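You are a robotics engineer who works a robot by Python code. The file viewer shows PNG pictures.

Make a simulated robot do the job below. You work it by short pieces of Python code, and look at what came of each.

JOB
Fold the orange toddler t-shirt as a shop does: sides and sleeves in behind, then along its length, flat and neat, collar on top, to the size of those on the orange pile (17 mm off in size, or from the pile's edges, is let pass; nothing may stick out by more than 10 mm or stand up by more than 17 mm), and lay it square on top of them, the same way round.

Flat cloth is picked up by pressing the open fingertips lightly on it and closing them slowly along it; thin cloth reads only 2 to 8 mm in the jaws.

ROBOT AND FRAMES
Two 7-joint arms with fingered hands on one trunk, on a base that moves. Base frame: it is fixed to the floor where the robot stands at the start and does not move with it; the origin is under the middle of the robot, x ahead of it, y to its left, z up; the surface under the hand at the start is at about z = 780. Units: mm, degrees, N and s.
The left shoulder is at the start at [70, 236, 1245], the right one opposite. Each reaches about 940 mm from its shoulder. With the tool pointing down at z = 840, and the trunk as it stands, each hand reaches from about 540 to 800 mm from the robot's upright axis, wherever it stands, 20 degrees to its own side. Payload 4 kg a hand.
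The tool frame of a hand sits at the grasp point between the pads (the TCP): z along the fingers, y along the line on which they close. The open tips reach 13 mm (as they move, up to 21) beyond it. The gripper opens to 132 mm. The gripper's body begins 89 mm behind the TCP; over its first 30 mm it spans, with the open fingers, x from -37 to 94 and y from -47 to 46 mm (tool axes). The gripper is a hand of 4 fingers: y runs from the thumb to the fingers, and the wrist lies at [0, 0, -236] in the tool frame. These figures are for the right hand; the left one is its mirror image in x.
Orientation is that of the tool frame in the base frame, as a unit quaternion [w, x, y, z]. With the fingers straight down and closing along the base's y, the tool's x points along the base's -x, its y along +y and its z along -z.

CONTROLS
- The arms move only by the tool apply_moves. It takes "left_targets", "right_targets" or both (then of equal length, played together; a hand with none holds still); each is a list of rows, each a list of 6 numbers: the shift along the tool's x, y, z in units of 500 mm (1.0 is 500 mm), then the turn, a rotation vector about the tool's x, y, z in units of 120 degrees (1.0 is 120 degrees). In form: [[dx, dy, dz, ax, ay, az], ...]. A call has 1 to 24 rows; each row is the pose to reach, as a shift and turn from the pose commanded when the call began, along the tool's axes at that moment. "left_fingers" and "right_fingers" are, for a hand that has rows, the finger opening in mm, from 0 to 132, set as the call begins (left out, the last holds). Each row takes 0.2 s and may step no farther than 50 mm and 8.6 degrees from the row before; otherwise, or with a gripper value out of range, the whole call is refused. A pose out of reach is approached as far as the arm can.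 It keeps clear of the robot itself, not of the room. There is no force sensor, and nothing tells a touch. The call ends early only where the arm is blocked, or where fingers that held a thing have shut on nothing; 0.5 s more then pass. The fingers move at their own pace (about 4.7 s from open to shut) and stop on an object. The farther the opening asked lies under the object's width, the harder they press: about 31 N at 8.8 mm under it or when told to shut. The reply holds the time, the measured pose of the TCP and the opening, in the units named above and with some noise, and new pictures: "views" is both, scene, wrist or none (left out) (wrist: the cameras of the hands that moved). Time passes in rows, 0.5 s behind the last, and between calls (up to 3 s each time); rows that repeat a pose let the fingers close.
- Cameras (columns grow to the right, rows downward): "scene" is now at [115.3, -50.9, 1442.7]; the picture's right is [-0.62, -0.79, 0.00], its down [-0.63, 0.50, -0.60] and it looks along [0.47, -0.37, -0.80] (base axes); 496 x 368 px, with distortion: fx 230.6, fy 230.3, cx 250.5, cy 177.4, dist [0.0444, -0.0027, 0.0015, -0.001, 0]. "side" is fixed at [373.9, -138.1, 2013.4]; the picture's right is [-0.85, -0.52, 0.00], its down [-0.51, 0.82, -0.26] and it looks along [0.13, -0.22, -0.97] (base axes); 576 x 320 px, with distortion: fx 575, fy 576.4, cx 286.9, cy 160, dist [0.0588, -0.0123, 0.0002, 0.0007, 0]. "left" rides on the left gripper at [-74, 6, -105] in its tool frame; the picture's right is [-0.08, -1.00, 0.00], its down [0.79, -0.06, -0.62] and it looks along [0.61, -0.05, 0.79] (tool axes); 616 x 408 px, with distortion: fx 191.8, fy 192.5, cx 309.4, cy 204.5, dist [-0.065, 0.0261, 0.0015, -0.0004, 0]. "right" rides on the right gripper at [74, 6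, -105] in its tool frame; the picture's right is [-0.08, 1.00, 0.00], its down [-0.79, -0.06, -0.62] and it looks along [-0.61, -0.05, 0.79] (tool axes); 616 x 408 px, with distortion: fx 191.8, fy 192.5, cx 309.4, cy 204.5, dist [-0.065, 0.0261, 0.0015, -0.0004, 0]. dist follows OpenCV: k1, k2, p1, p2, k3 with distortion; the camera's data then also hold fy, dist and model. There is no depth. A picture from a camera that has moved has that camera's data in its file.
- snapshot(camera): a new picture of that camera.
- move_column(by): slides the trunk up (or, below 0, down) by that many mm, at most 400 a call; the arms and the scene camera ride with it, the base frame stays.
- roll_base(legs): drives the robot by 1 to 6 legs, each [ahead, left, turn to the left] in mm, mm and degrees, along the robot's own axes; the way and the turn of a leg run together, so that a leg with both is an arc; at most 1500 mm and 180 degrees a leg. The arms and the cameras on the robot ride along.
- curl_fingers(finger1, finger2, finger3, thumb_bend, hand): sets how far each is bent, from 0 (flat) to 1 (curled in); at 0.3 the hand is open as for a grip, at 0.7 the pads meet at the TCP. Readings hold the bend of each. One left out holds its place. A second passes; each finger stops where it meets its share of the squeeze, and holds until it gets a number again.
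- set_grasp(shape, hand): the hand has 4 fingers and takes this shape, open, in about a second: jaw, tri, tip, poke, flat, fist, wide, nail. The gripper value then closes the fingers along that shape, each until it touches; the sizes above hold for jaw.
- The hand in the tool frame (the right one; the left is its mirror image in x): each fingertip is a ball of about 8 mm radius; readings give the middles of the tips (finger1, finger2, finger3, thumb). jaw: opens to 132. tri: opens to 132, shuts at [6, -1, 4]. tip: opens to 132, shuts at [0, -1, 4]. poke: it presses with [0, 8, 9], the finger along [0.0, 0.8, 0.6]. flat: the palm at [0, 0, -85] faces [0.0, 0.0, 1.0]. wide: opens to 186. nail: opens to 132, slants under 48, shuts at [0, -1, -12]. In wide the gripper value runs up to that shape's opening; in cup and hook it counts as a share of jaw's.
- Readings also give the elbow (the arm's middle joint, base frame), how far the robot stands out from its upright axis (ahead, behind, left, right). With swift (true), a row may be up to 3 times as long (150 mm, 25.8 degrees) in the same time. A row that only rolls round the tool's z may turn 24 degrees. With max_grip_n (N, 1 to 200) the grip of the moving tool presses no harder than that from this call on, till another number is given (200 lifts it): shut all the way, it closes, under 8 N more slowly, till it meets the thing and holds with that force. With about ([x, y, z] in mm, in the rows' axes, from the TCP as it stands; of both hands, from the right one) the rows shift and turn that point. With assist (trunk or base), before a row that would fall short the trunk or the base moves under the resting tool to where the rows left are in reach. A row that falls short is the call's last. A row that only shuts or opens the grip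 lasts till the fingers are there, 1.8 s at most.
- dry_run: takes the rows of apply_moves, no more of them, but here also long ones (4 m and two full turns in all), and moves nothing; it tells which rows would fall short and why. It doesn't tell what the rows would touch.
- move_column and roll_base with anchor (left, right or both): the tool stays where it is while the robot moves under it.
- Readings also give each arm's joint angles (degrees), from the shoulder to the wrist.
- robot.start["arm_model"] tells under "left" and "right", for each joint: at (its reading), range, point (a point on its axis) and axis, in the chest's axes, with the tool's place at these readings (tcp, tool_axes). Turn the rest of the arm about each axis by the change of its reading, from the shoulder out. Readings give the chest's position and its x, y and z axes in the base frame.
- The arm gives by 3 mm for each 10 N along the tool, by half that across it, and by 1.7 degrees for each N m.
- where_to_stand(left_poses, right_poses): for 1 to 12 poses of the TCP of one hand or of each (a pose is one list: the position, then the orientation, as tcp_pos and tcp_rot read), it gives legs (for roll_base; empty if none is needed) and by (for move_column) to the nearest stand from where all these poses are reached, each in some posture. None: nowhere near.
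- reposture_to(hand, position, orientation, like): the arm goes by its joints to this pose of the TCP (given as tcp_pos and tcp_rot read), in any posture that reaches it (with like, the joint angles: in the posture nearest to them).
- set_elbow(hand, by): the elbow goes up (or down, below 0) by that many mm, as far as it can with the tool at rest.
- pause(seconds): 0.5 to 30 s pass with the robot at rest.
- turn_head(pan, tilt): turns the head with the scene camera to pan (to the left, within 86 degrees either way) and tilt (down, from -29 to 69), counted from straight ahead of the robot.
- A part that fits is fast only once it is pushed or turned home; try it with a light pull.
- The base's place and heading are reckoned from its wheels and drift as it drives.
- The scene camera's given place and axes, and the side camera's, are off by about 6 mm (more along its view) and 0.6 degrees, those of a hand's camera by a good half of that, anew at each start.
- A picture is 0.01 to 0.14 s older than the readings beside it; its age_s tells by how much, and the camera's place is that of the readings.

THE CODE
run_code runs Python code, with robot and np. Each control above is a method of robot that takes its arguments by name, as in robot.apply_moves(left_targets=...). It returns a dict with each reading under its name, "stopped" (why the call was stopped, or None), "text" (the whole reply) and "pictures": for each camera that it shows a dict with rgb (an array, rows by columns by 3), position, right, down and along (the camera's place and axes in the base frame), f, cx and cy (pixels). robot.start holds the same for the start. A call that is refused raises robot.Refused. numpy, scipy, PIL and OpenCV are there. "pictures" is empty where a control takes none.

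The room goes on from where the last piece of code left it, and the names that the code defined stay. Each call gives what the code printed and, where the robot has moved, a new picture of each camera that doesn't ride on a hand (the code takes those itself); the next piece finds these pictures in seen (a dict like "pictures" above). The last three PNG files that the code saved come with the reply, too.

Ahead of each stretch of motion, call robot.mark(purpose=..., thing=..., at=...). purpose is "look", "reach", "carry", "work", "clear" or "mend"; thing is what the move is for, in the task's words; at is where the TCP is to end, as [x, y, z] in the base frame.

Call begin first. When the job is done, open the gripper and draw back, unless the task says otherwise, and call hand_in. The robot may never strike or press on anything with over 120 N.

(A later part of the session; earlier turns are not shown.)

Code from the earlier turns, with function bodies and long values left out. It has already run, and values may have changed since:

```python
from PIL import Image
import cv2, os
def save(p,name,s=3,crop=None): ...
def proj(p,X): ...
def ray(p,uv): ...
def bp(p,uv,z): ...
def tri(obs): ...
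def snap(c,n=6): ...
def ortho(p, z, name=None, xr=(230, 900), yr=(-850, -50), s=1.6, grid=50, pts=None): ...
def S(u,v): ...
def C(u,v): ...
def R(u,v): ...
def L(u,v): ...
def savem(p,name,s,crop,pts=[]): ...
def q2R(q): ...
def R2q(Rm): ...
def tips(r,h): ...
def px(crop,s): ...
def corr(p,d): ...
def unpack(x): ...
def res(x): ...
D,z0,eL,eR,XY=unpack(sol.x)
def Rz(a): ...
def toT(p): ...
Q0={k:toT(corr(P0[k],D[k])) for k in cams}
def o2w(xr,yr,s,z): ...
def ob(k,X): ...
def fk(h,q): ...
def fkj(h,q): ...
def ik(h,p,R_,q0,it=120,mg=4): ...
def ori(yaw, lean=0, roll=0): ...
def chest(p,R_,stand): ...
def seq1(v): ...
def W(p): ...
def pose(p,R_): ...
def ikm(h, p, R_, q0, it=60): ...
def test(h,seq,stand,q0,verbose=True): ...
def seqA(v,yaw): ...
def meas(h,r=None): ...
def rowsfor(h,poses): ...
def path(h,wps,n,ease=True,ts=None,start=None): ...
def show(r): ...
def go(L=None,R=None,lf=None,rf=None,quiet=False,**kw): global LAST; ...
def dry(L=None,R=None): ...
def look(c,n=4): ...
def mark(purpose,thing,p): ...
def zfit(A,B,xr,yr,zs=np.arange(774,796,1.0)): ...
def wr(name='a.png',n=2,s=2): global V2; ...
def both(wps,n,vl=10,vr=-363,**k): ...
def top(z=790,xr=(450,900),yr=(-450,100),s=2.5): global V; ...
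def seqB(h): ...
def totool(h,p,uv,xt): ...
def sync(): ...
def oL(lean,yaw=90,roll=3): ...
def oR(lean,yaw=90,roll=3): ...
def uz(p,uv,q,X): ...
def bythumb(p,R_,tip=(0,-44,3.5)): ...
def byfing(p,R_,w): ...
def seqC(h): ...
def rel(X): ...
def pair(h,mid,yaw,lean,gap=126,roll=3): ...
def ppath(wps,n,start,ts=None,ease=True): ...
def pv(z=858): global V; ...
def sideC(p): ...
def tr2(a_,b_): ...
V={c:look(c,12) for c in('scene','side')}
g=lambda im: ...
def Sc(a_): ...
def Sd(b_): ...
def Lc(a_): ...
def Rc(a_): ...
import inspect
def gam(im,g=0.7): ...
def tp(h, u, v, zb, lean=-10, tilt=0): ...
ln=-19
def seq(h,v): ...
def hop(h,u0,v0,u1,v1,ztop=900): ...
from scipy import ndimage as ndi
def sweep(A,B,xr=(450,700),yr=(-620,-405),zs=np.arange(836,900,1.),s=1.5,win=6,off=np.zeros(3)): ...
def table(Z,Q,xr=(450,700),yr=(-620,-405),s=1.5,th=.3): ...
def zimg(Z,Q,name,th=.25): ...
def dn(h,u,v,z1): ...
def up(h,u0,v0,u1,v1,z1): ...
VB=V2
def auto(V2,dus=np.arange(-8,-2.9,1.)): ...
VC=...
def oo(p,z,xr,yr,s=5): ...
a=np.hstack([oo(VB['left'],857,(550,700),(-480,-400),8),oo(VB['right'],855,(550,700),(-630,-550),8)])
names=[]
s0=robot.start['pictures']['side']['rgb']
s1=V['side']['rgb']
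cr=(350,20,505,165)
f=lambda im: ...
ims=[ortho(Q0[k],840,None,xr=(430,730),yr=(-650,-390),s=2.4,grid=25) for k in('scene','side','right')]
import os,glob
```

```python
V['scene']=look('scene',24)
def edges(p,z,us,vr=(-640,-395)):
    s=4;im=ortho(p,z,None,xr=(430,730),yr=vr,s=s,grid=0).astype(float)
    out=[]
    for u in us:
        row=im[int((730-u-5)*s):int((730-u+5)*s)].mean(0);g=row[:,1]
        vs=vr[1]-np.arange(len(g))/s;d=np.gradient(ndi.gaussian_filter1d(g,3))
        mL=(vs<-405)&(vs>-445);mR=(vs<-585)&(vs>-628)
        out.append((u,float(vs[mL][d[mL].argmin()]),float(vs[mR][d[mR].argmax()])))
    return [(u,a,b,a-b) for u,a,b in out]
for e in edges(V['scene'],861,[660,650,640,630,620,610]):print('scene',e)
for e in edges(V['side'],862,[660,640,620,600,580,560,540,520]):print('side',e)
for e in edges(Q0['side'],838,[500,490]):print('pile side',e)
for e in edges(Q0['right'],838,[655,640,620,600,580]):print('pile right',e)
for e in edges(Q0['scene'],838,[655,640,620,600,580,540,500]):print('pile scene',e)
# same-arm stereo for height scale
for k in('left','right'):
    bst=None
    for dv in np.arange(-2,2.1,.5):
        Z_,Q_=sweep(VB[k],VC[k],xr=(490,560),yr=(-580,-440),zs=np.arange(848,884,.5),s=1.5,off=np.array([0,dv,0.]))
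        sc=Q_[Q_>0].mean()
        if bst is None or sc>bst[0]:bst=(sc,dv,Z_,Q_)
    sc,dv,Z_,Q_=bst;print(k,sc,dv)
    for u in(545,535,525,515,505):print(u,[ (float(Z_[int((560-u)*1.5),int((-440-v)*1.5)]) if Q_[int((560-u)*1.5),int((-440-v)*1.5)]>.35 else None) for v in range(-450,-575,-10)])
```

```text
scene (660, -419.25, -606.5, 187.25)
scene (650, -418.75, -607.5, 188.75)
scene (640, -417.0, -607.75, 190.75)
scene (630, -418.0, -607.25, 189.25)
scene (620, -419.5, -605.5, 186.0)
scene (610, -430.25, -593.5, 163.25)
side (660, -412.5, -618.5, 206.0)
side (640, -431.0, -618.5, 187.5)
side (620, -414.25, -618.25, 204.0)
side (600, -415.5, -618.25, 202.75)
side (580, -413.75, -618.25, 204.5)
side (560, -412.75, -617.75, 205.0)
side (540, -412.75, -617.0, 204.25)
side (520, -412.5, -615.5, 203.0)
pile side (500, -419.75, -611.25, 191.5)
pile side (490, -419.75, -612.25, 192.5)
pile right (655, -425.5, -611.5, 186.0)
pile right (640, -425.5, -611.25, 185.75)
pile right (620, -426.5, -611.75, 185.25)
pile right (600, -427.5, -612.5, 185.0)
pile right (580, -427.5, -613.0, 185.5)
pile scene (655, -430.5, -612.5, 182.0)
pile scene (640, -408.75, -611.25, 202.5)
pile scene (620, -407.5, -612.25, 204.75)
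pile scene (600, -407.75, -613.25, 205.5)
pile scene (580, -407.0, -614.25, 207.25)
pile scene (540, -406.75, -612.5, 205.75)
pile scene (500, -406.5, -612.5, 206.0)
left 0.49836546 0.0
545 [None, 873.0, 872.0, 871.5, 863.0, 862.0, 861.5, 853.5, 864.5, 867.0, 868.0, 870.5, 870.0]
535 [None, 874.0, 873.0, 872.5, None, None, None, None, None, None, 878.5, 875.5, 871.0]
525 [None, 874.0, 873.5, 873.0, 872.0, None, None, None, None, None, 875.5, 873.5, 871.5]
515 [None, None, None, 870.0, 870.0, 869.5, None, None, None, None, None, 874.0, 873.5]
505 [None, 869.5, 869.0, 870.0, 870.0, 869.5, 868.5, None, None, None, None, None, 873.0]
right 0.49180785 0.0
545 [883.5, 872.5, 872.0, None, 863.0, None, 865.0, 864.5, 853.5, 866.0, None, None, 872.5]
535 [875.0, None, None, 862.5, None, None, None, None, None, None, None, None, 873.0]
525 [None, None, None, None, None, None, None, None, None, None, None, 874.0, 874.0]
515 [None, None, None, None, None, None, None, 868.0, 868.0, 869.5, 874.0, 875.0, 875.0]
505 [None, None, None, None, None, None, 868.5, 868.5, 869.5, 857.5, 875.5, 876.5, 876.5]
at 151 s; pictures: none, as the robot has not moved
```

```python
mark('work','bumps near the fold end of the orange t-shirt, pressed flat',tp('left',533,-446,847,ln)[0])
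def arr(h,u,v,z1): return path(h,[tp(h,u,v,898,ln)],6)+[tp(h,u,v,z,ln) for z in(880,864,z1+6,z1+1,z1)]
Lp=arr('left',533,-446,847);Rp=arr('right',496,-553,849)
d_=dry(Lp,Rp)
if 'every row is in reach' in d_['text']:
    r=go(L=Lp,R=Rp)
    wr('a.png',3,2)
```

```text
every row is in reach
left fingertips at the last pose, as now bent (base frame): [[361.0, -614.0, 853.0], [340.0, -605.0, 853.0], [318.0, -597.0, 854.0], [322.0, -651.0, 873.0]]
right fingertips at the last pose, as now bent (base frame): [[288.0, -700.0, 857.0], [266.0, -692.0, 856.0], [244.0, -684.0, 857.0], [284.0, -645.0, 876.0]]
left pos [ 531.9 -467.3  871.5] err [-1.1  1.6  3.3] roterr [ 0.2 -0.4 -0.3] w 36.4 q [ 105.   27. -125.  106.  -41.    8. -100.] tips [[23.9, 4.8], [24.6, 4.9], [24.2, 4.1], [-27.7, 2.7]]
right pos [ 493.6 -530.2  873.9] err [-2.4 -0.1  3.7] roterr [-0.4 -0.2  0.1] w 35.8 q [ 104.   25. -123.  111.  -42.    5.  -97.] tips [[24.8, 5.5], [25.0, 5.1], [25.7, 4.7], [-28.7, 4.1]]
t 153.2 stopped None chest z 1244.4
at 153 s; pictures: scene, side, a.png
```

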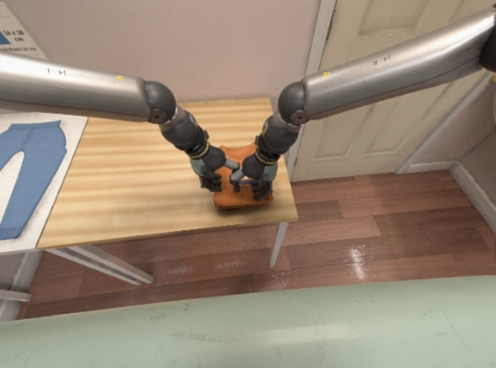

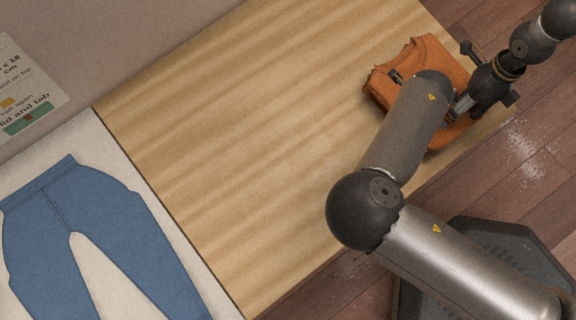

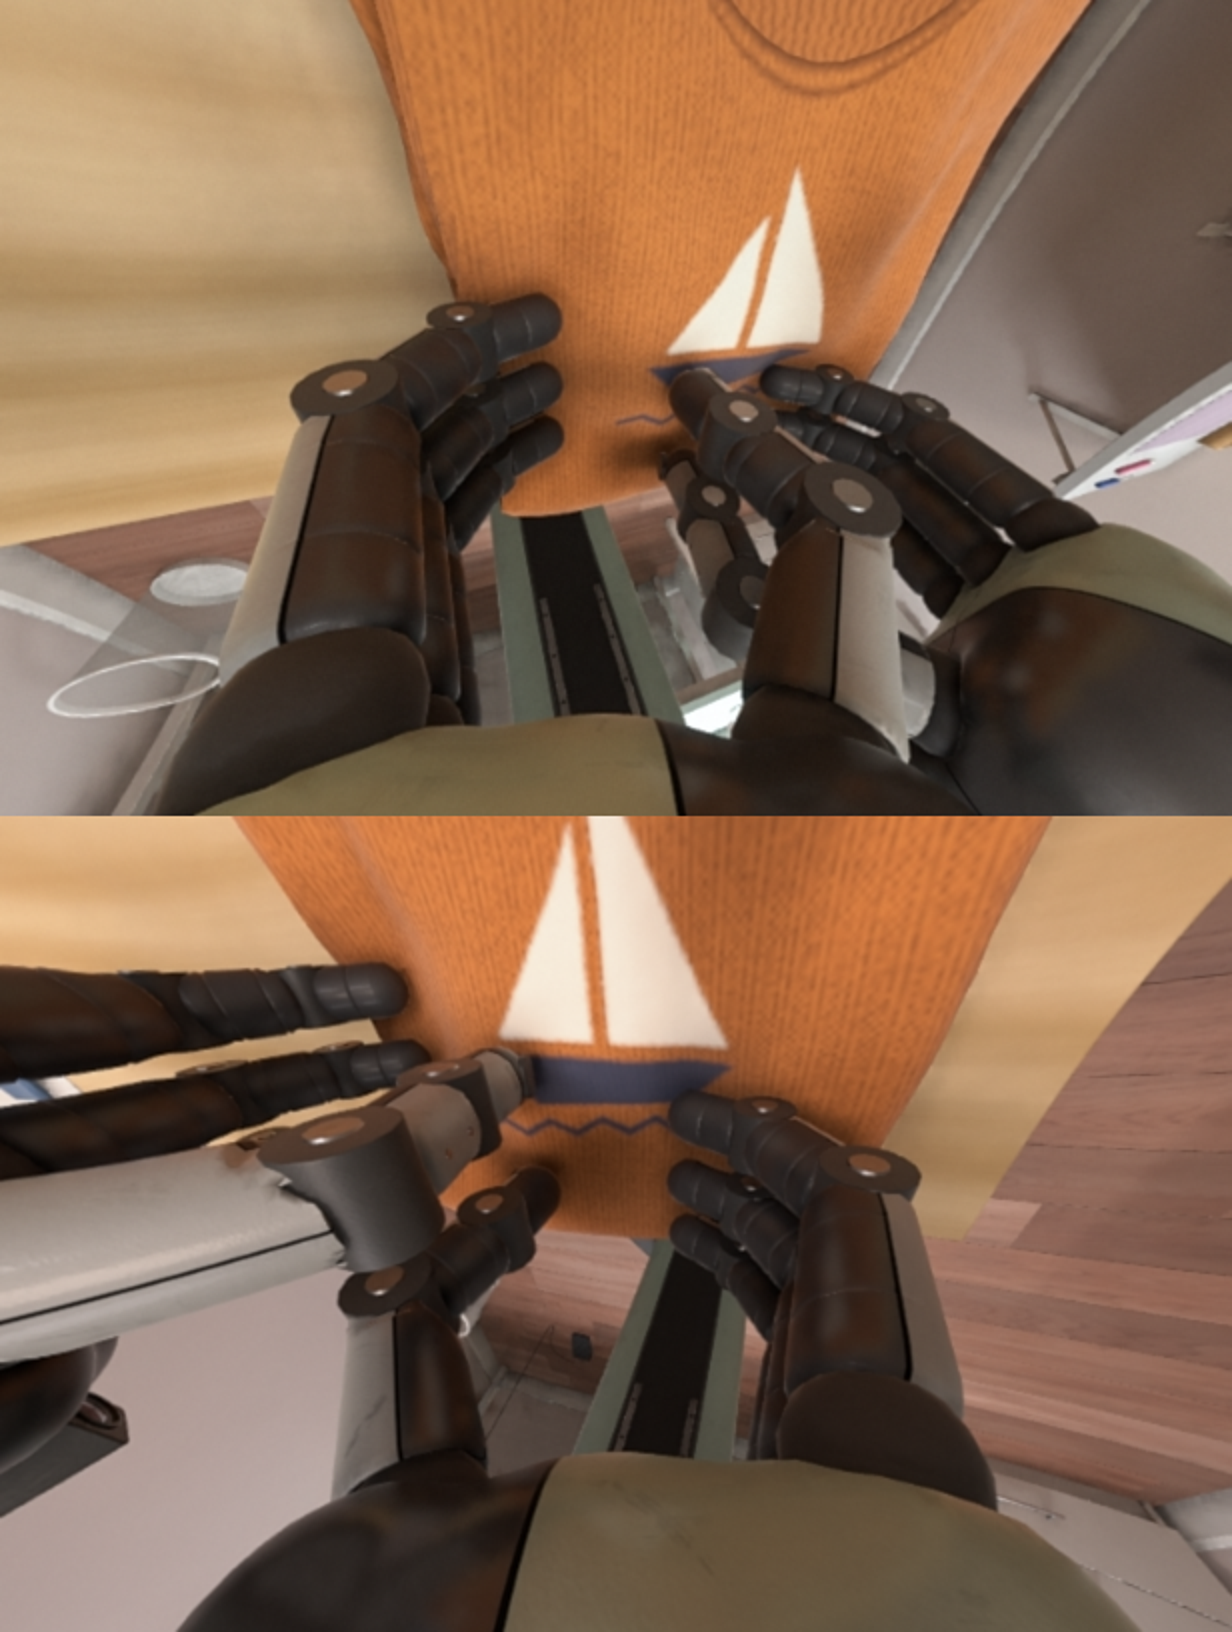

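```python
mark('reach','side edges of the orange t-shirt',tp('left',612,-405,905,ln)[0])
def up2(h,u0,v0,u1,v1,z1):
    st=tp(h,u0,v0,882,ln)
    return [tp(h,u0,v0,862,ln),st]+path(h,[tp(h,u0+(u1-u0)*.15,v0+(v1-v0)*.3,z1-3,ln),tp(h,u1,v1,z1,ln)],6,start=st,ease=False,ts=[0,.3,1])
Lp=up2('left',533,-446,612,-405,905);Rp=up2('right',496,-553,612,-621,905)
d_=dry(Lp,Rp)
if 'every row is in reach' in d_['text']:
    r=go(L=Lp,R=Rp)
    V2={c:look(c,10) for c in('left','right')};VD=V2
    Image.fromarray(np.vstack([V2['left']['rgb'],V2['right']['rgb']])).resize((1232,1632),Image.BICUBIC).save('a.png')
    du=auto(V2);print(du)
    Z,Q=sweep(V2['left'],V2['right'],off=np.array([du,0,0.]),zs=np.arange(840,892,.5))
    table(Z,Q,th=.25);pv(861)
    for e in edges(V['side'],862,[660,640,620,600,580,560,540,520]):print('side',e)
```

```text
every row is in reach
left fingertips at the last pose, as now bent (base frame): [[449.0, -604.0, 913.0], [428.0, -595.0, 913.0], [406.0, -587.0, 912.0], [410.0, -641.0, 931.0]]
right fingertips at the last pose, as now bent (base frame): [[373.0, -804.0, 914.0], [351.0, -796.0, 914.0], [329.0, -788.0, 913.0], [369.0, -749.0, 932.0]]
left pos [ 611.3 -427.3  924.5] err [-0.7  0.7 -1.7] roterr [-0.1 -0.1 -0.1] w 36.7 q [ 110.   28. -126.   94.  -43.   22. -108.] tips [[26.5, 5.0], [26.2, 5.0], [26.6, 5.4], [-27.7, 2.7]]
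right pos [ 610.5 -598.4  925.9] err [-1.5 -0.4 -0.3] roterr [0.1 0.1 0.1] w 35.3 q [ 108.   27. -124.   91.  -46.   24. -112.] tips [[25.8, 5.2], [26.0, 6.2], [25.7, 4.7], [-28.7, 4.1]]
t 156.1 stopped None chest z 1244.9
[(0.338, np.float64(-8.0)), (0.371, np.float64(-7.0)), (0.433, np.float64(-6.0)), (0.459, np.float64(-5.0)), (0.423, np.float64(-4.0)), (0.391, np.float64(-3.0))]
-5.0806451599895945
     -420 -430 -440 -450 -460 -470 -480 -490 -500 -510 -520 -530 -540 -550 -560 -570 -580 -590 -600 -610
680      .    .    .    .  846  857    .    .    .    .    .    .    .  847  846  841    .    .    .    .
670      .    .  857  853  853  851  848  843  843  843  851  849  850  862    .  861  860  842  854    .
660    843    .  857  855  854  852  842  843  843  843  851  850  851  852    .  850  851  854  855  855
650      .    .    .  855  855  854  852  852  852  846  851  852  852  863  849  850  863  861  860  856
640      .    .    .    .  856  856  855  853  853  853  854  857  861  845  865  865  865    .    .  841
630      .    .  868  866    .  857  856  855  854  854  856  857  860  863  865  866    .    .    .  840
620    841  849  875  868    .  860  856  856  856  856  856  859  860  862  866  866    .    .  859    .
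610    840  871  869  868  864  861  860  857  857  857  858  859  860  862  866  866    .  891  860    .
600      .    .  868  864  864  863  861  860  859  858  858  859  860  864  867  866    .  850  850    .
590      .  843    .  866  865  865  862  886  859  858  858  859  860  878  867  867  866  849  845    .
580      .  844    .  866  865  865  864    .  859  891  857  848  860  878  867  867    .  840  846    .
570      .  845  855  881  865  873  870    .  849  852    .  842  852    .  891    .    .  848  847    .
560      .  845  845  882    .  869  868  846  848    .    .    .  846  884  891    .    .  848  847    .
550      .  840  874  865    .  883  856    .    .    .    .    .    .    .  867  867    .  860  845    .
540      .    .  874  872  871    .    .    .    .    .    .    .    .  843  867    .  881  862  861    .
530      .  849  848  868    .    .    .    .    .    .    .    .    .    .    .  884    .  848  860    .
520      .  853  852    .    .    .    .    .    .    .    .    .    .    .    .  876    .  846  845  860
510      .    .    .    .    .    .    .    .    .    .    .    .    .    .    .    .    .  846  860    .
500      .    .    .    .    .    .    .    .    .    .    .    .    .    .    .    .    .    .  860    .
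490      .    .    .    .    .    .    .    .  862  861  847    .    .    .    .    .    .    .    .    .
480      .    .    .    .    .    .  872  868  868  852  851    .    .    .    .    .    .    .    .    .
470      .    .    .    .    .    .  871  871  868  863  844  842    .    .    .    .    .    .    .    .
460      .    .    .    .    .  865  866  864  863  862  840  855    .    .    .    .    .    .    .    .
side (660, -410.5, -618.25, 207.75)
side (640, -407.0, -619.5, 212.5)
side (620, -444.75, -620.25, 175.5)
side (600, -425.75, -617.25, 191.5)
side (580, -438.0, -617.75, 179.75)
side (560, -436.0, -617.75, 181.75)
side (540, -437.25, -617.25, 180.0)
side (520, -421.75, -615.75, 194.0)
at 156 s; pictures: scene, side, a.png, o2.png
```

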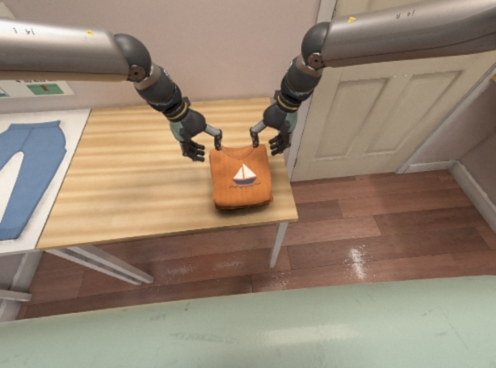

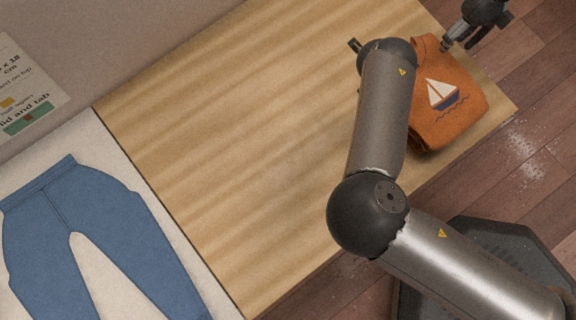

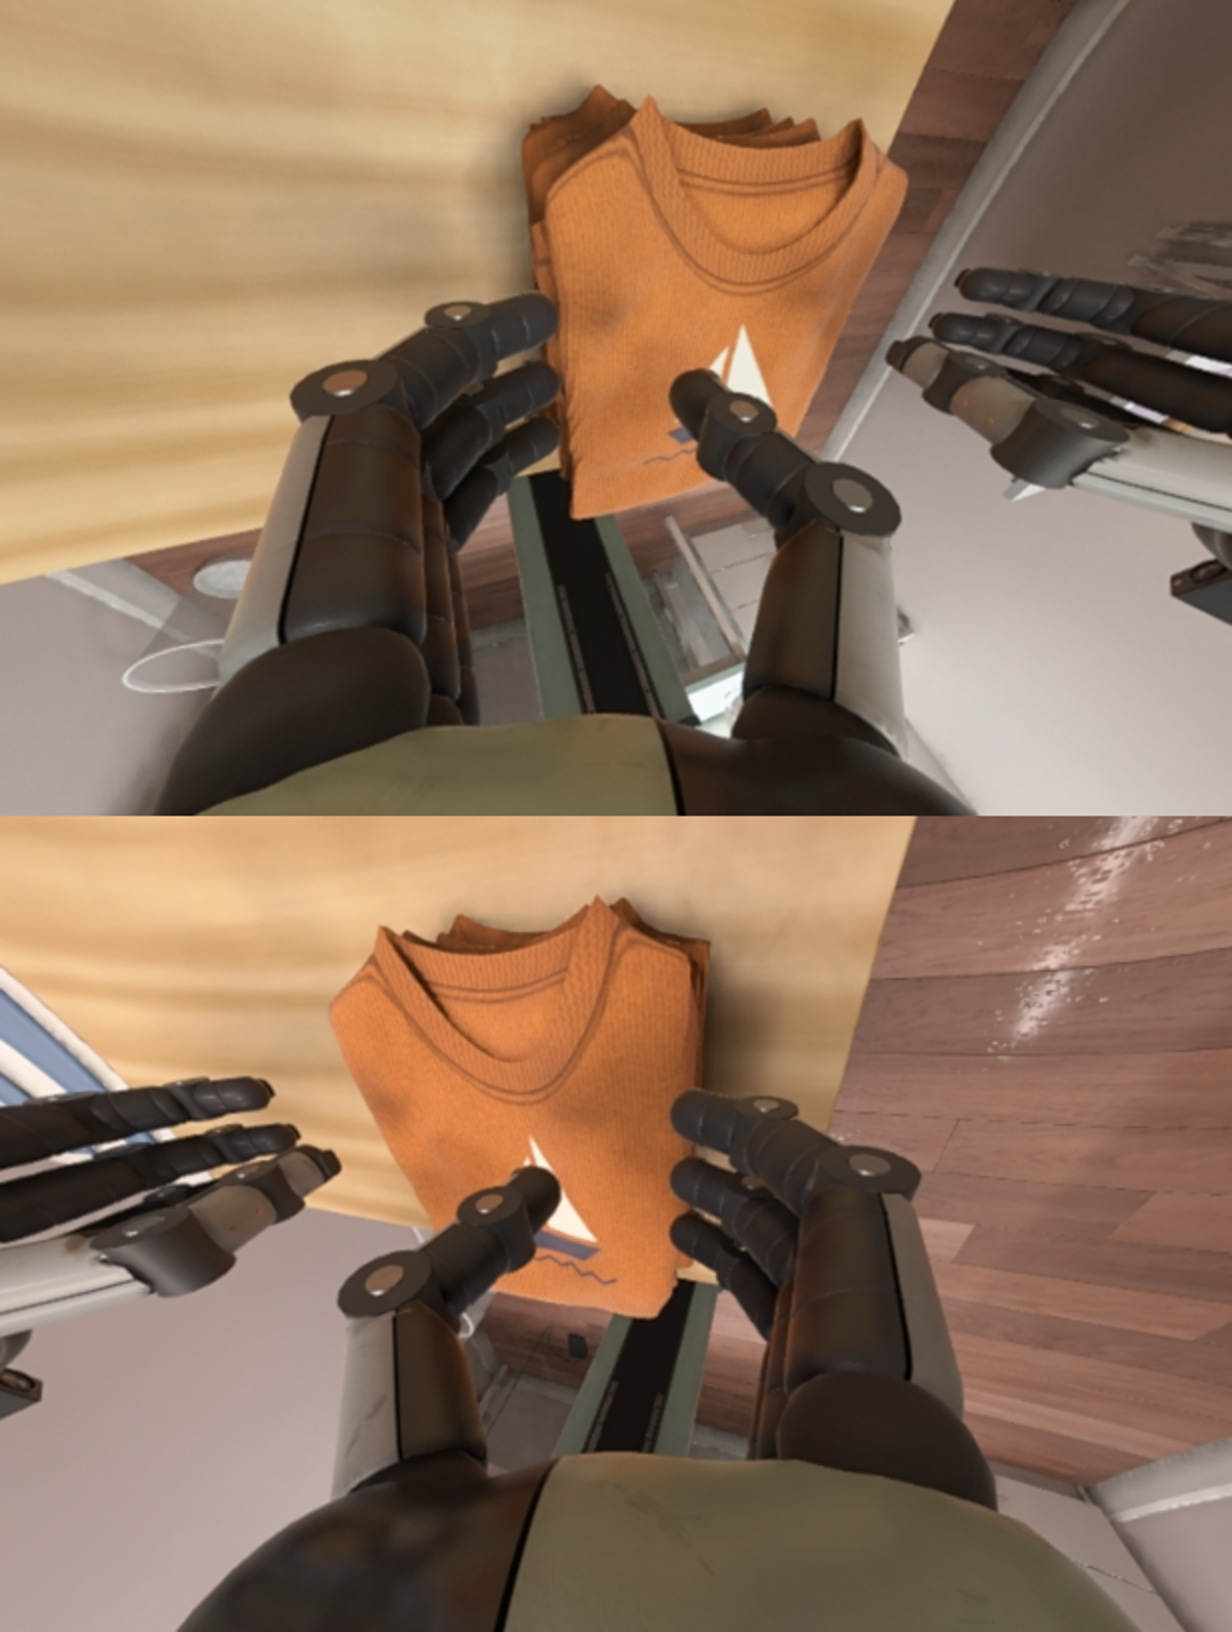

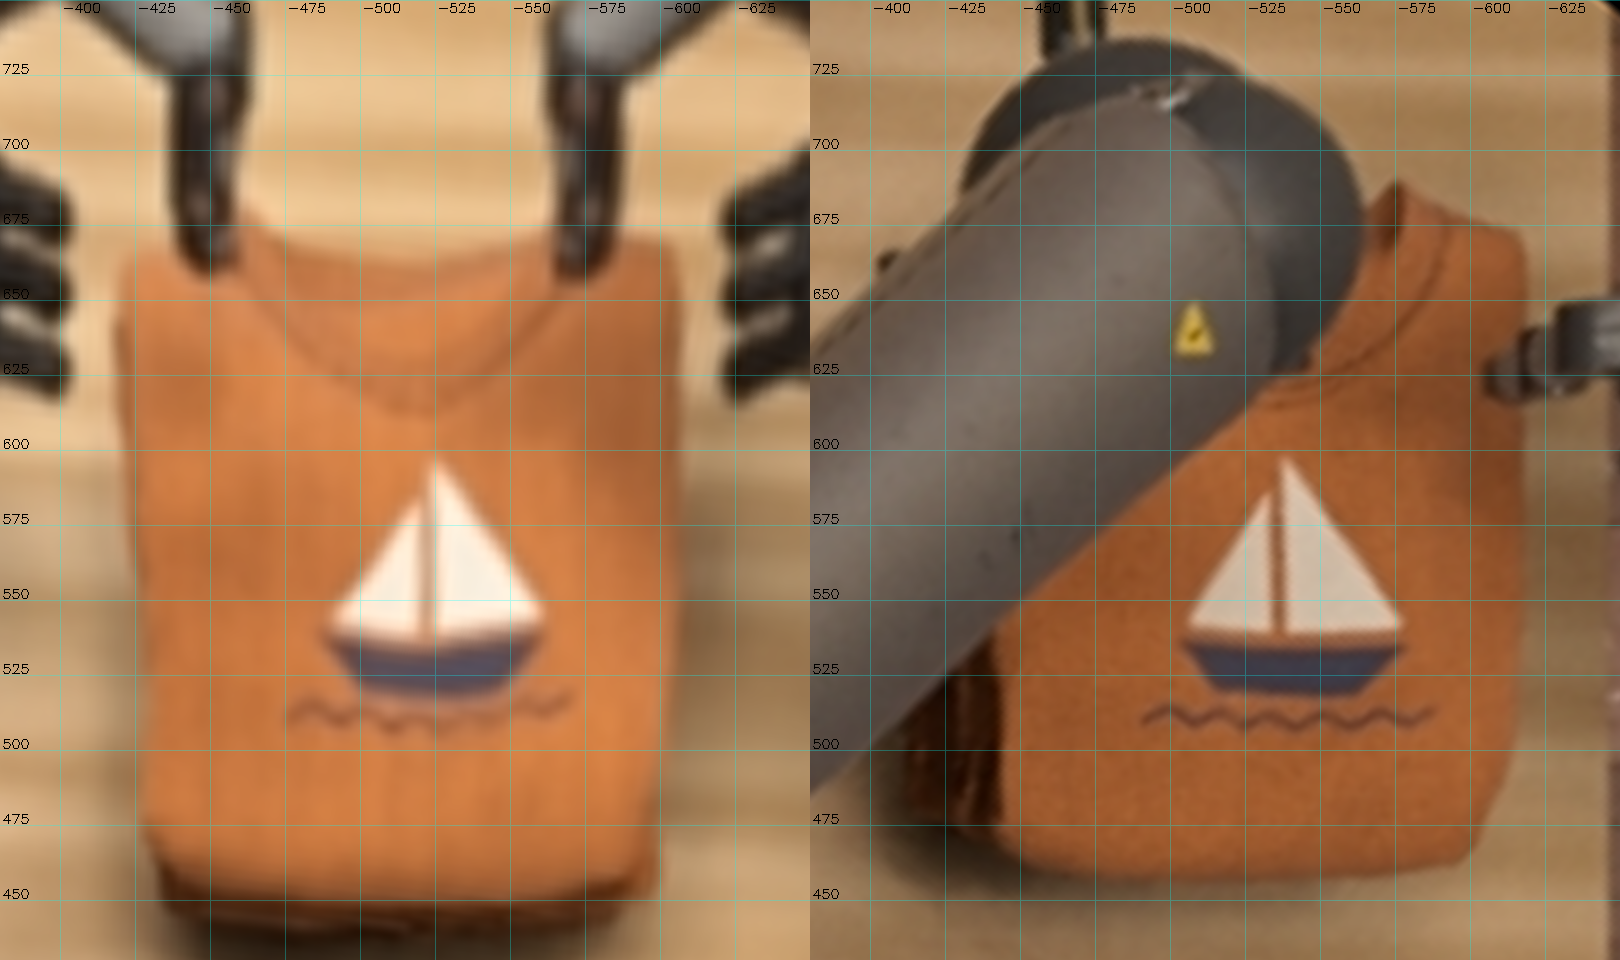

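```python
cL=(250,30,465,165);cR=(155,30,370,165)
def zz(p,c,s=8): return cv2.resize(gam(p['rgb'][c[1]:c[3],c[0]:c[2]],.7),None,fx=s,fy=s,interpolation=cv2.INTER_CUBIC)
Image.fromarray(zz(VD['left'],cL)).save('a.png');Image.fromarray(zz(VD['right'],cR)).save('b.png')
for e in edges(V['scene'],861,[660,650,640,630,620,600,580,560,540,520,500,480]):print('scene',e)
print(VD['left']['position'],VD['right']['position'])
```

```text
scene (660, -442.75, -606.25, 163.5)
scene (650, -418.75, -607.5, 188.75)
scene (640, -417.0, -607.5, 190.5)
scene (630, -418.0, -607.0, 189.0)
scene (620, -418.75, -607.0, 188.25)
scene (600, -420.5, -606.75, 186.25)
scene (580, -422.0, -606.75, 184.75)
scene (560, -424.5, -622.75, 198.25)
scene (540, -426.75, -620.25, 193.5)
scene (520, -415.0, -609.5, 194.5)
scene (500, -414.75, -609.25, 194.5)
scene (480, -414.5, -599.75, 185.25)
[ 681.06425764 -389.68795511 1019.78314238] [ 683.54373255 -639.35794416 1023.94219967]
at 156 s; pictures: a.png, b.png
```

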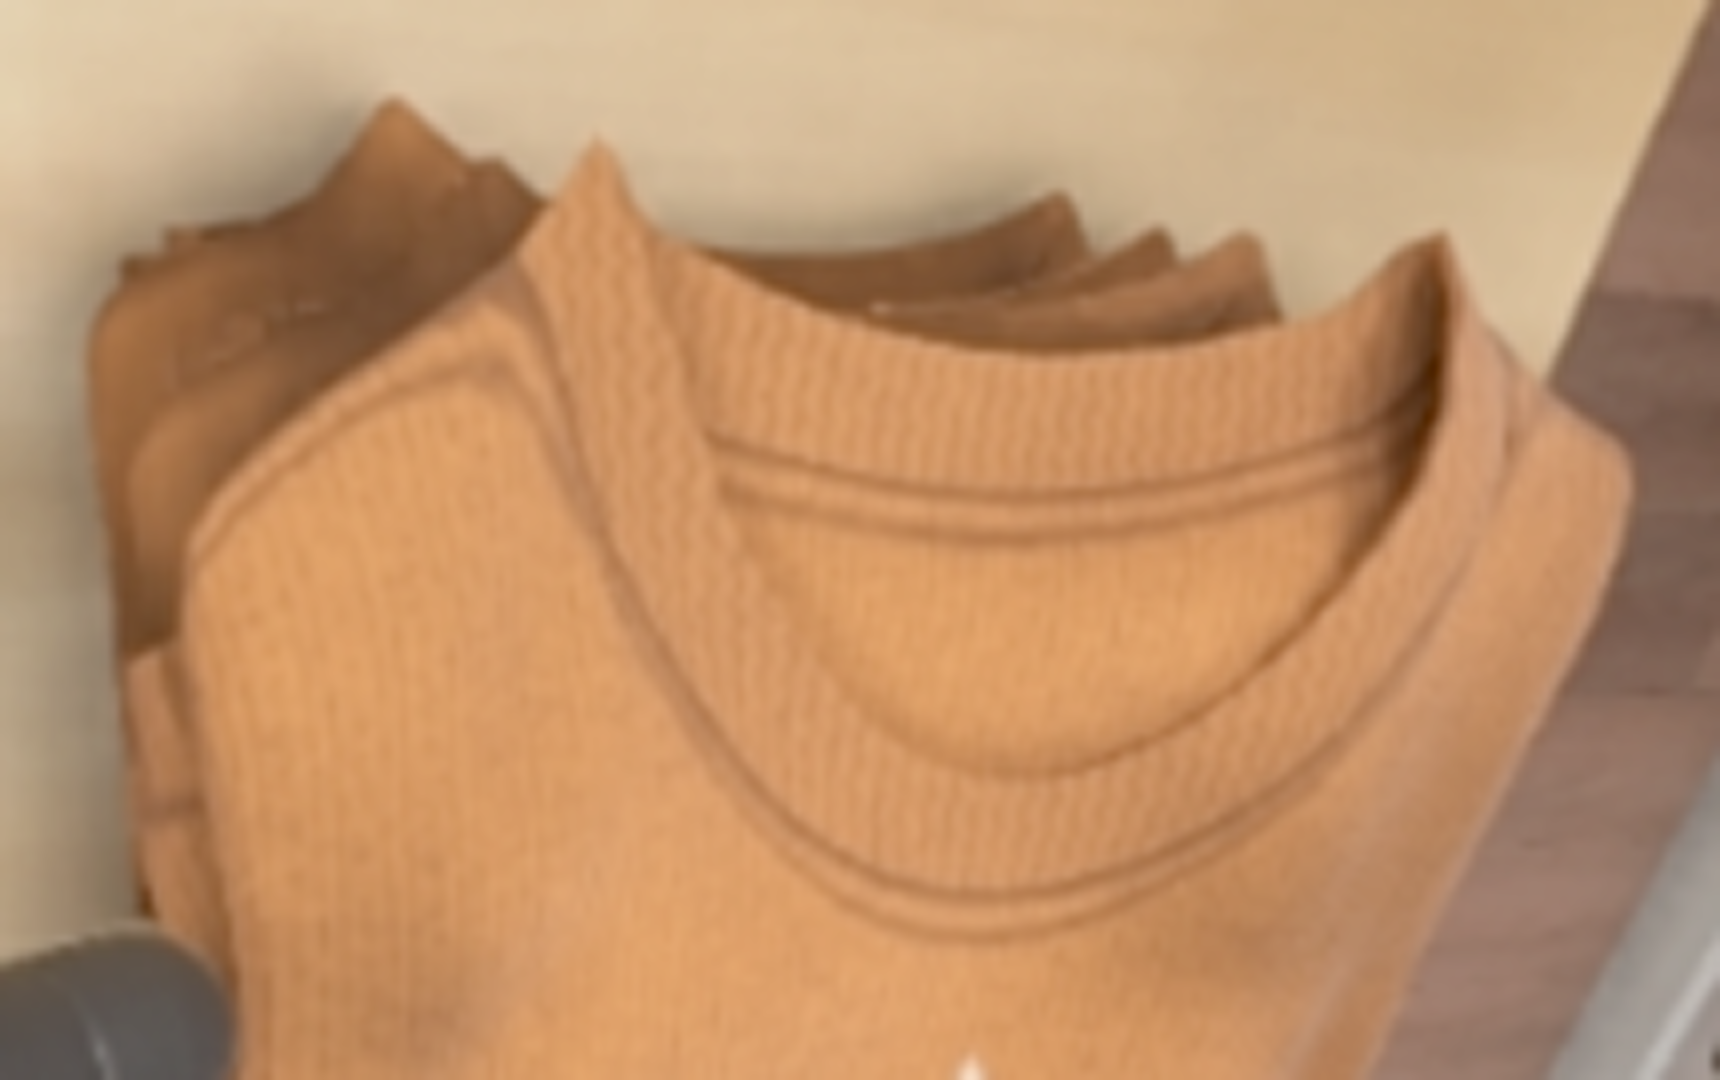

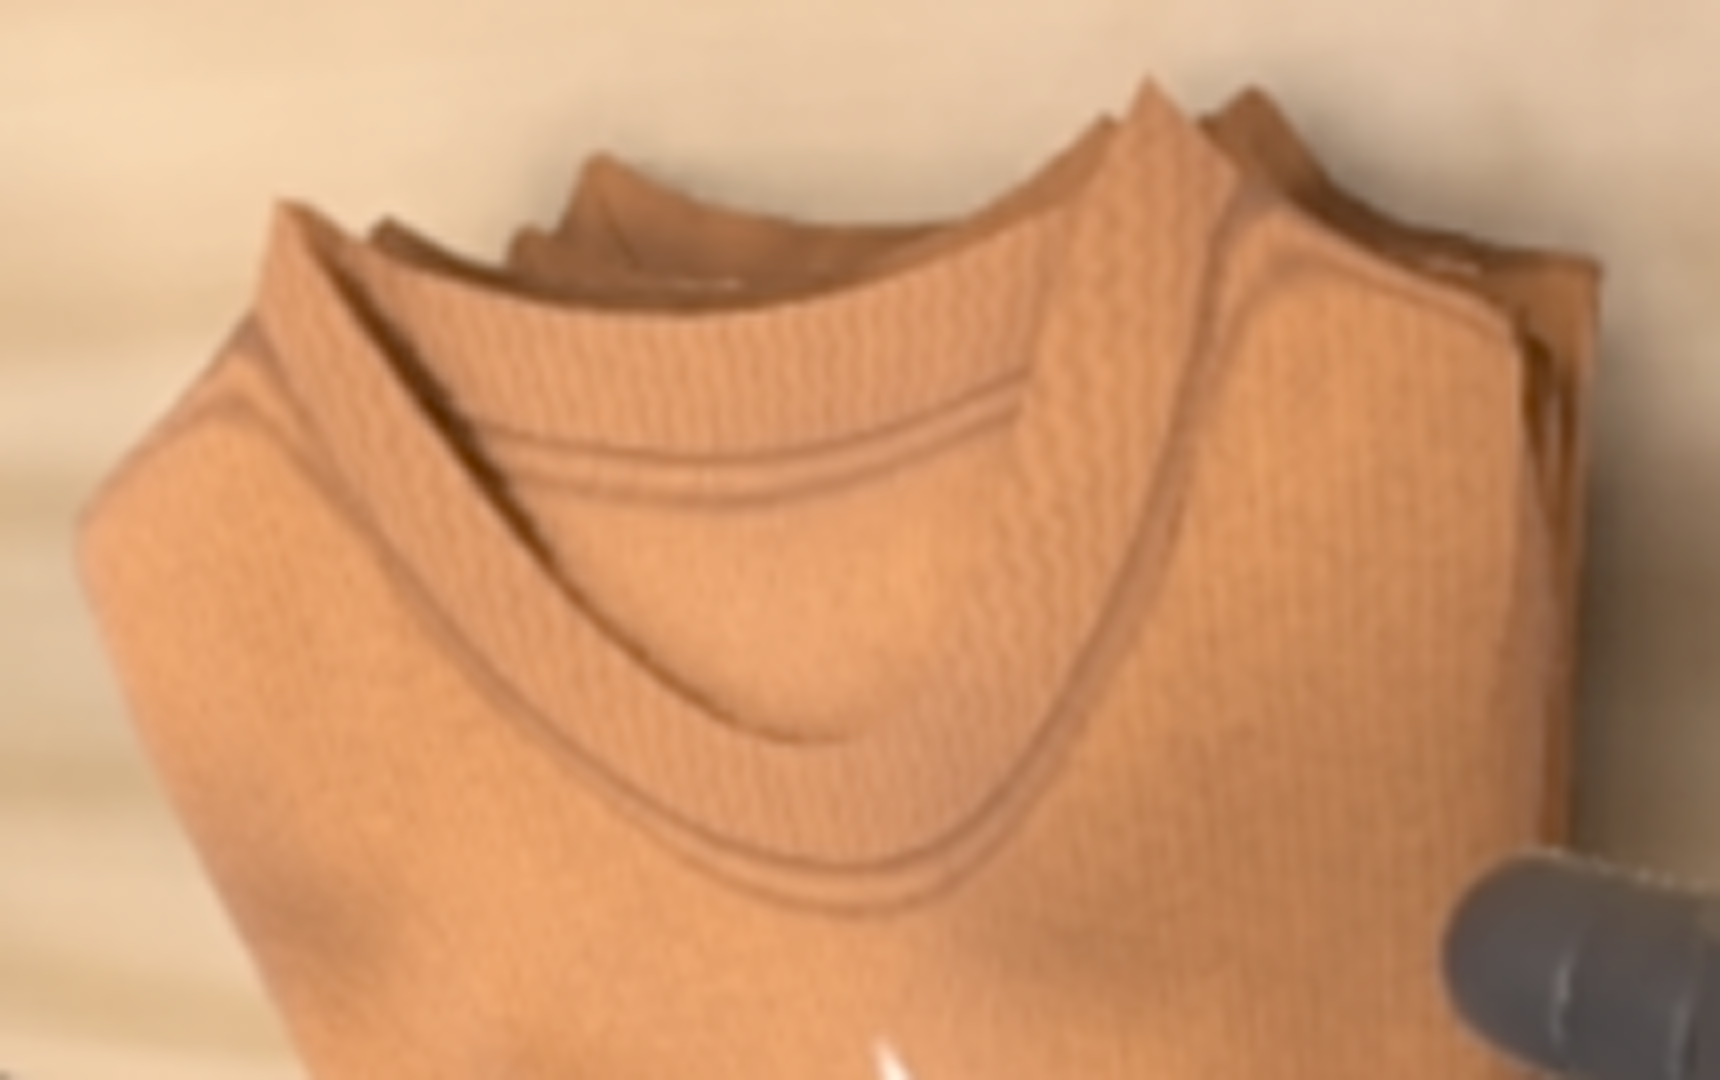

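```python
Lp_=dict(VD['left']);Rp_=dict(VD['right']);Rp_['position']=Rp_['position']+[-5.1,0,0]
fL,fR=px(cL,8),px(cR,8)
pairs={'bot L':((393,98),(598,152)),'mid L':((493,160),(525,228)),'bot R':((1058,192),(1255,87)),'mid R':((1162,228),(1203,118)),'top R':((1247,232),(1108,115)),'mine L':((598,137),(283,200)),'mine R':((1443,232),(1150,76)),'mast':((970,1058),(882,1043)),'shR':((1625,455),(1512,322)),'shL':((195,525),(80,520))}
for k,(a,b) in pairs.items(): print(k,tri([(Lp_,fL(*a)),(Rp_,fR(*b))]))
print('pile L corners',[bp(Lp_,fL(*a),z).round(1) for a,z in(((90,325),795),((128,470),813),((130,660),845),((130,660),850),((187,590),857))])
print('pile R corners',[bp(Rp_,fR(*a),z).round(1) for a,z in(((1602,265),780),((1602,265),795),((1590,360),795),((1555,350),813),((1545,800),850),((1565,820),795))])
```

```text
bot L (array([ 694. , -459.2,  784. ]), [0.3, 0.3])
mid L (array([ 686.7, -463.7,  810.1]), [1.1, 1.1])
bot R (array([ 692.3, -561.3,  783.2]), [0.1, 0.1])
mid R (array([ 688.7, -562.3,  806.9]), [0.0, 0.0])
top R (array([ 688.7, -558.8,  827.5]), [0.1, 0.1])
mine L (array([ 689.4, -461. ,  847.5]), [0.2, 0.2])
mine R (array([ 690.3, -571.2,  846.3]), [0.2, 0.2])
mast (array([ 591.6, -525.5,  858.6]), [0.5, 0.5])
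shR (array([ 669.4, -608.1,  853.6]), [0.3, 0.3])
shL (array([ 658. , -418.9,  859.5]), [1.4, 1.4])
pile L corners [array([[ 668.5, -418.7,  795. ]]), array([[ 655.2, -419.7,  813. ]]), array([[ 641.4, -414.2,  845. ]]), array([[ 642.6, -413.5,  850. ]]), array([[ 650.5, -418.4,  857. ]])]
pile R corners [array([[ 670.8, -606.2,  780. ]]), array([[ 671.2, -608.2,  795. ]]), array([[ 661.4, -607.3,  795. ]]), array([[ 663.9, -605.7,  813. ]]), array([[ 623.7, -612.5,  850. ]]), array([[ 603.6, -607. ,  795. ]])]
at 156 s; pictures: none, as the robot has not moved
```

```python
mark('clear','orange t-shirt',tp('left',478,-412,925,ln)[0])
Lp=path('left',[tp('left',478,-412,925,ln)],7);Rp=path('right',[tp('right',478,-612,925,ln)],7)
d_=dry(Lp,Rp)
if 'every row is in reach' in d_['text']:
    r=go(L=Lp,R=Rp)
    V2={c:look(c,12) for c in('left','right')};VE=V2
    Image.fromarray(np.vstack([V2['left']['rgb'],V2['right']['rgb']])).resize((1232,1632),Image.BICUBIC).save('a.png')
    du=auto(V2);print(du)
    Z,Q=sweep(V2['left'],V2['right'],off=np.array([du,0,0.]),zs=np.arange(848,886,.5))
    table(Z,Q,th=.25);zimg(Z,Q,'z.png',.2)
```

```text
every row is in reach
left fingertips at the last pose, as now bent (base frame): [[322.0, -562.0, 931.0], [300.0, -553.0, 931.0], [279.0, -545.0, 931.0], [282.0, -600.0, 951.0]]
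right fingertips at the last pose, as now bent (base frame): [[250.0, -749.0, 934.0], [229.0, -741.0, 933.0], [207.0, -733.0, 934.0], [246.0, -693.0, 952.0]]
left pos [ 476.  -434.7  945. ] err [-2.   0.2 -1.2] roterr [-0.1 -0.4 -0.2] w 36.7 q [ 116.   37. -123.  123.  -46.    9.  -94.] tips [[26.5, 5.0], [26.2, 5.0], [26.6, 5.4], [-27.7, 2.7]]
right pos [ 476.2 -589.4  946. ] err [-1.8 -0.4 -0.2] roterr [-0.1  0.2  0.2] w 35.3 q [ 114.   37. -121.  121.  -48.   11.  -98.] tips [[25.8, 5.2], [26.0, 6.2], [25.7, 4.7], [-28.7, 4.1]]
t 158.7 stopped None chest z 1245.1
[(0.279, np.float64(-8.0)), (0.291, np.float64(-7.0)), (0.334, np.float64(-6.0)), (0.471, np.float64(-5.0)), (0.49, np.float64(-4.0)), (0.355, np.float64(-3.0))]
-4.37662337417777
     -420 -430 -440 -450 -460 -470 -480 -490 -500 -510 -520 -530 -540 -550 -560 -570 -580 -590 -600 -610
680      .    .    .    .    .    .    .    .    .    .    .    .    .    .    .    .    .    .    .    .
670      .    .    .    .    .    .    .    .    .    .    .    .    .    .    .    .    .    .    .    .
660      .    .    .    .    .    .    .    .    .    .    .    .    .    .    .    .    .    .    .    .
650      .    .    .    .    .    .    .    .    .    .    .    .    .    .    .    .    .    .    .    .
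640      .    .    .    .    .    .    .    .    .    .    .    .    .    .    .    .    .    .    .    .
630      .    .    .    .    .    .    .    .    .    .    .    .    .    .    .    .    .    .    .    .
620      .    .    .    .    .    .    .    .    .    .    .    .    .    .    .    .    .    .    .    .
610      .    .    .    .    .    .    .    .    .    .    .    .    .    .    .    .    .    .    .    .
600      .    .    .    .    .    .    .    .    .    .    .    .    .    .    .    .    .    .    .    .
590      .    .    .    .    .    .    .    .    .    .    .    .    .    .    .    .    .    .    .    .
580      .    .    .    .  861  863  862  859  856  856    .    .    .  862    .    .    .    .    .    .
570      .    .    .  861  861  863  862  859  857  856    .  857  862  865  865  864    .  859    .  852
560      .    .    .  861  862  862  862  859  857  856  857  858  863  865  865  865  863  859    .  853
550      .    .  864  862  862  863  863  859  858  857  857  858  864  865  866  865    .  860  855  854
540      .    .  865  864  863  864  864  862  859  858  880  859  859  865  867  866    .  861  853  854
530      .    .  866  865  865  865  865  865    .    .    .    .    .    .  866  865  864  862  853  854
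520      .  865  866  865  865  865  865  863    .    .    .    .    .    .  865  866  865    .  856  856
510      .  865  864  863  863  862  862  862  861  859  858  859  860  864  867  867  867    .  857    .
500      .  865  863  862  860  861  861  861  860  859  858  859  848  865  867  868  867    .  858    .
490      .  865  864  862  861  860  860  860  860  859  859  863  865  866  851  867    .    .  859    .
480      .    .  864  863  862  861  861  861  860  860  861  863  864  870  879    .    .    .    .    .
470      .    .    .  863  863  862  862  884  861  861  861  861  861  873    .    .  864    .    .    .
460      .    .    .  863  863  869  870  861    .    .    .  861  860    .    .    .    .    .    .    .
at 159 s; pictures: scene, side, a.png, z.png
```

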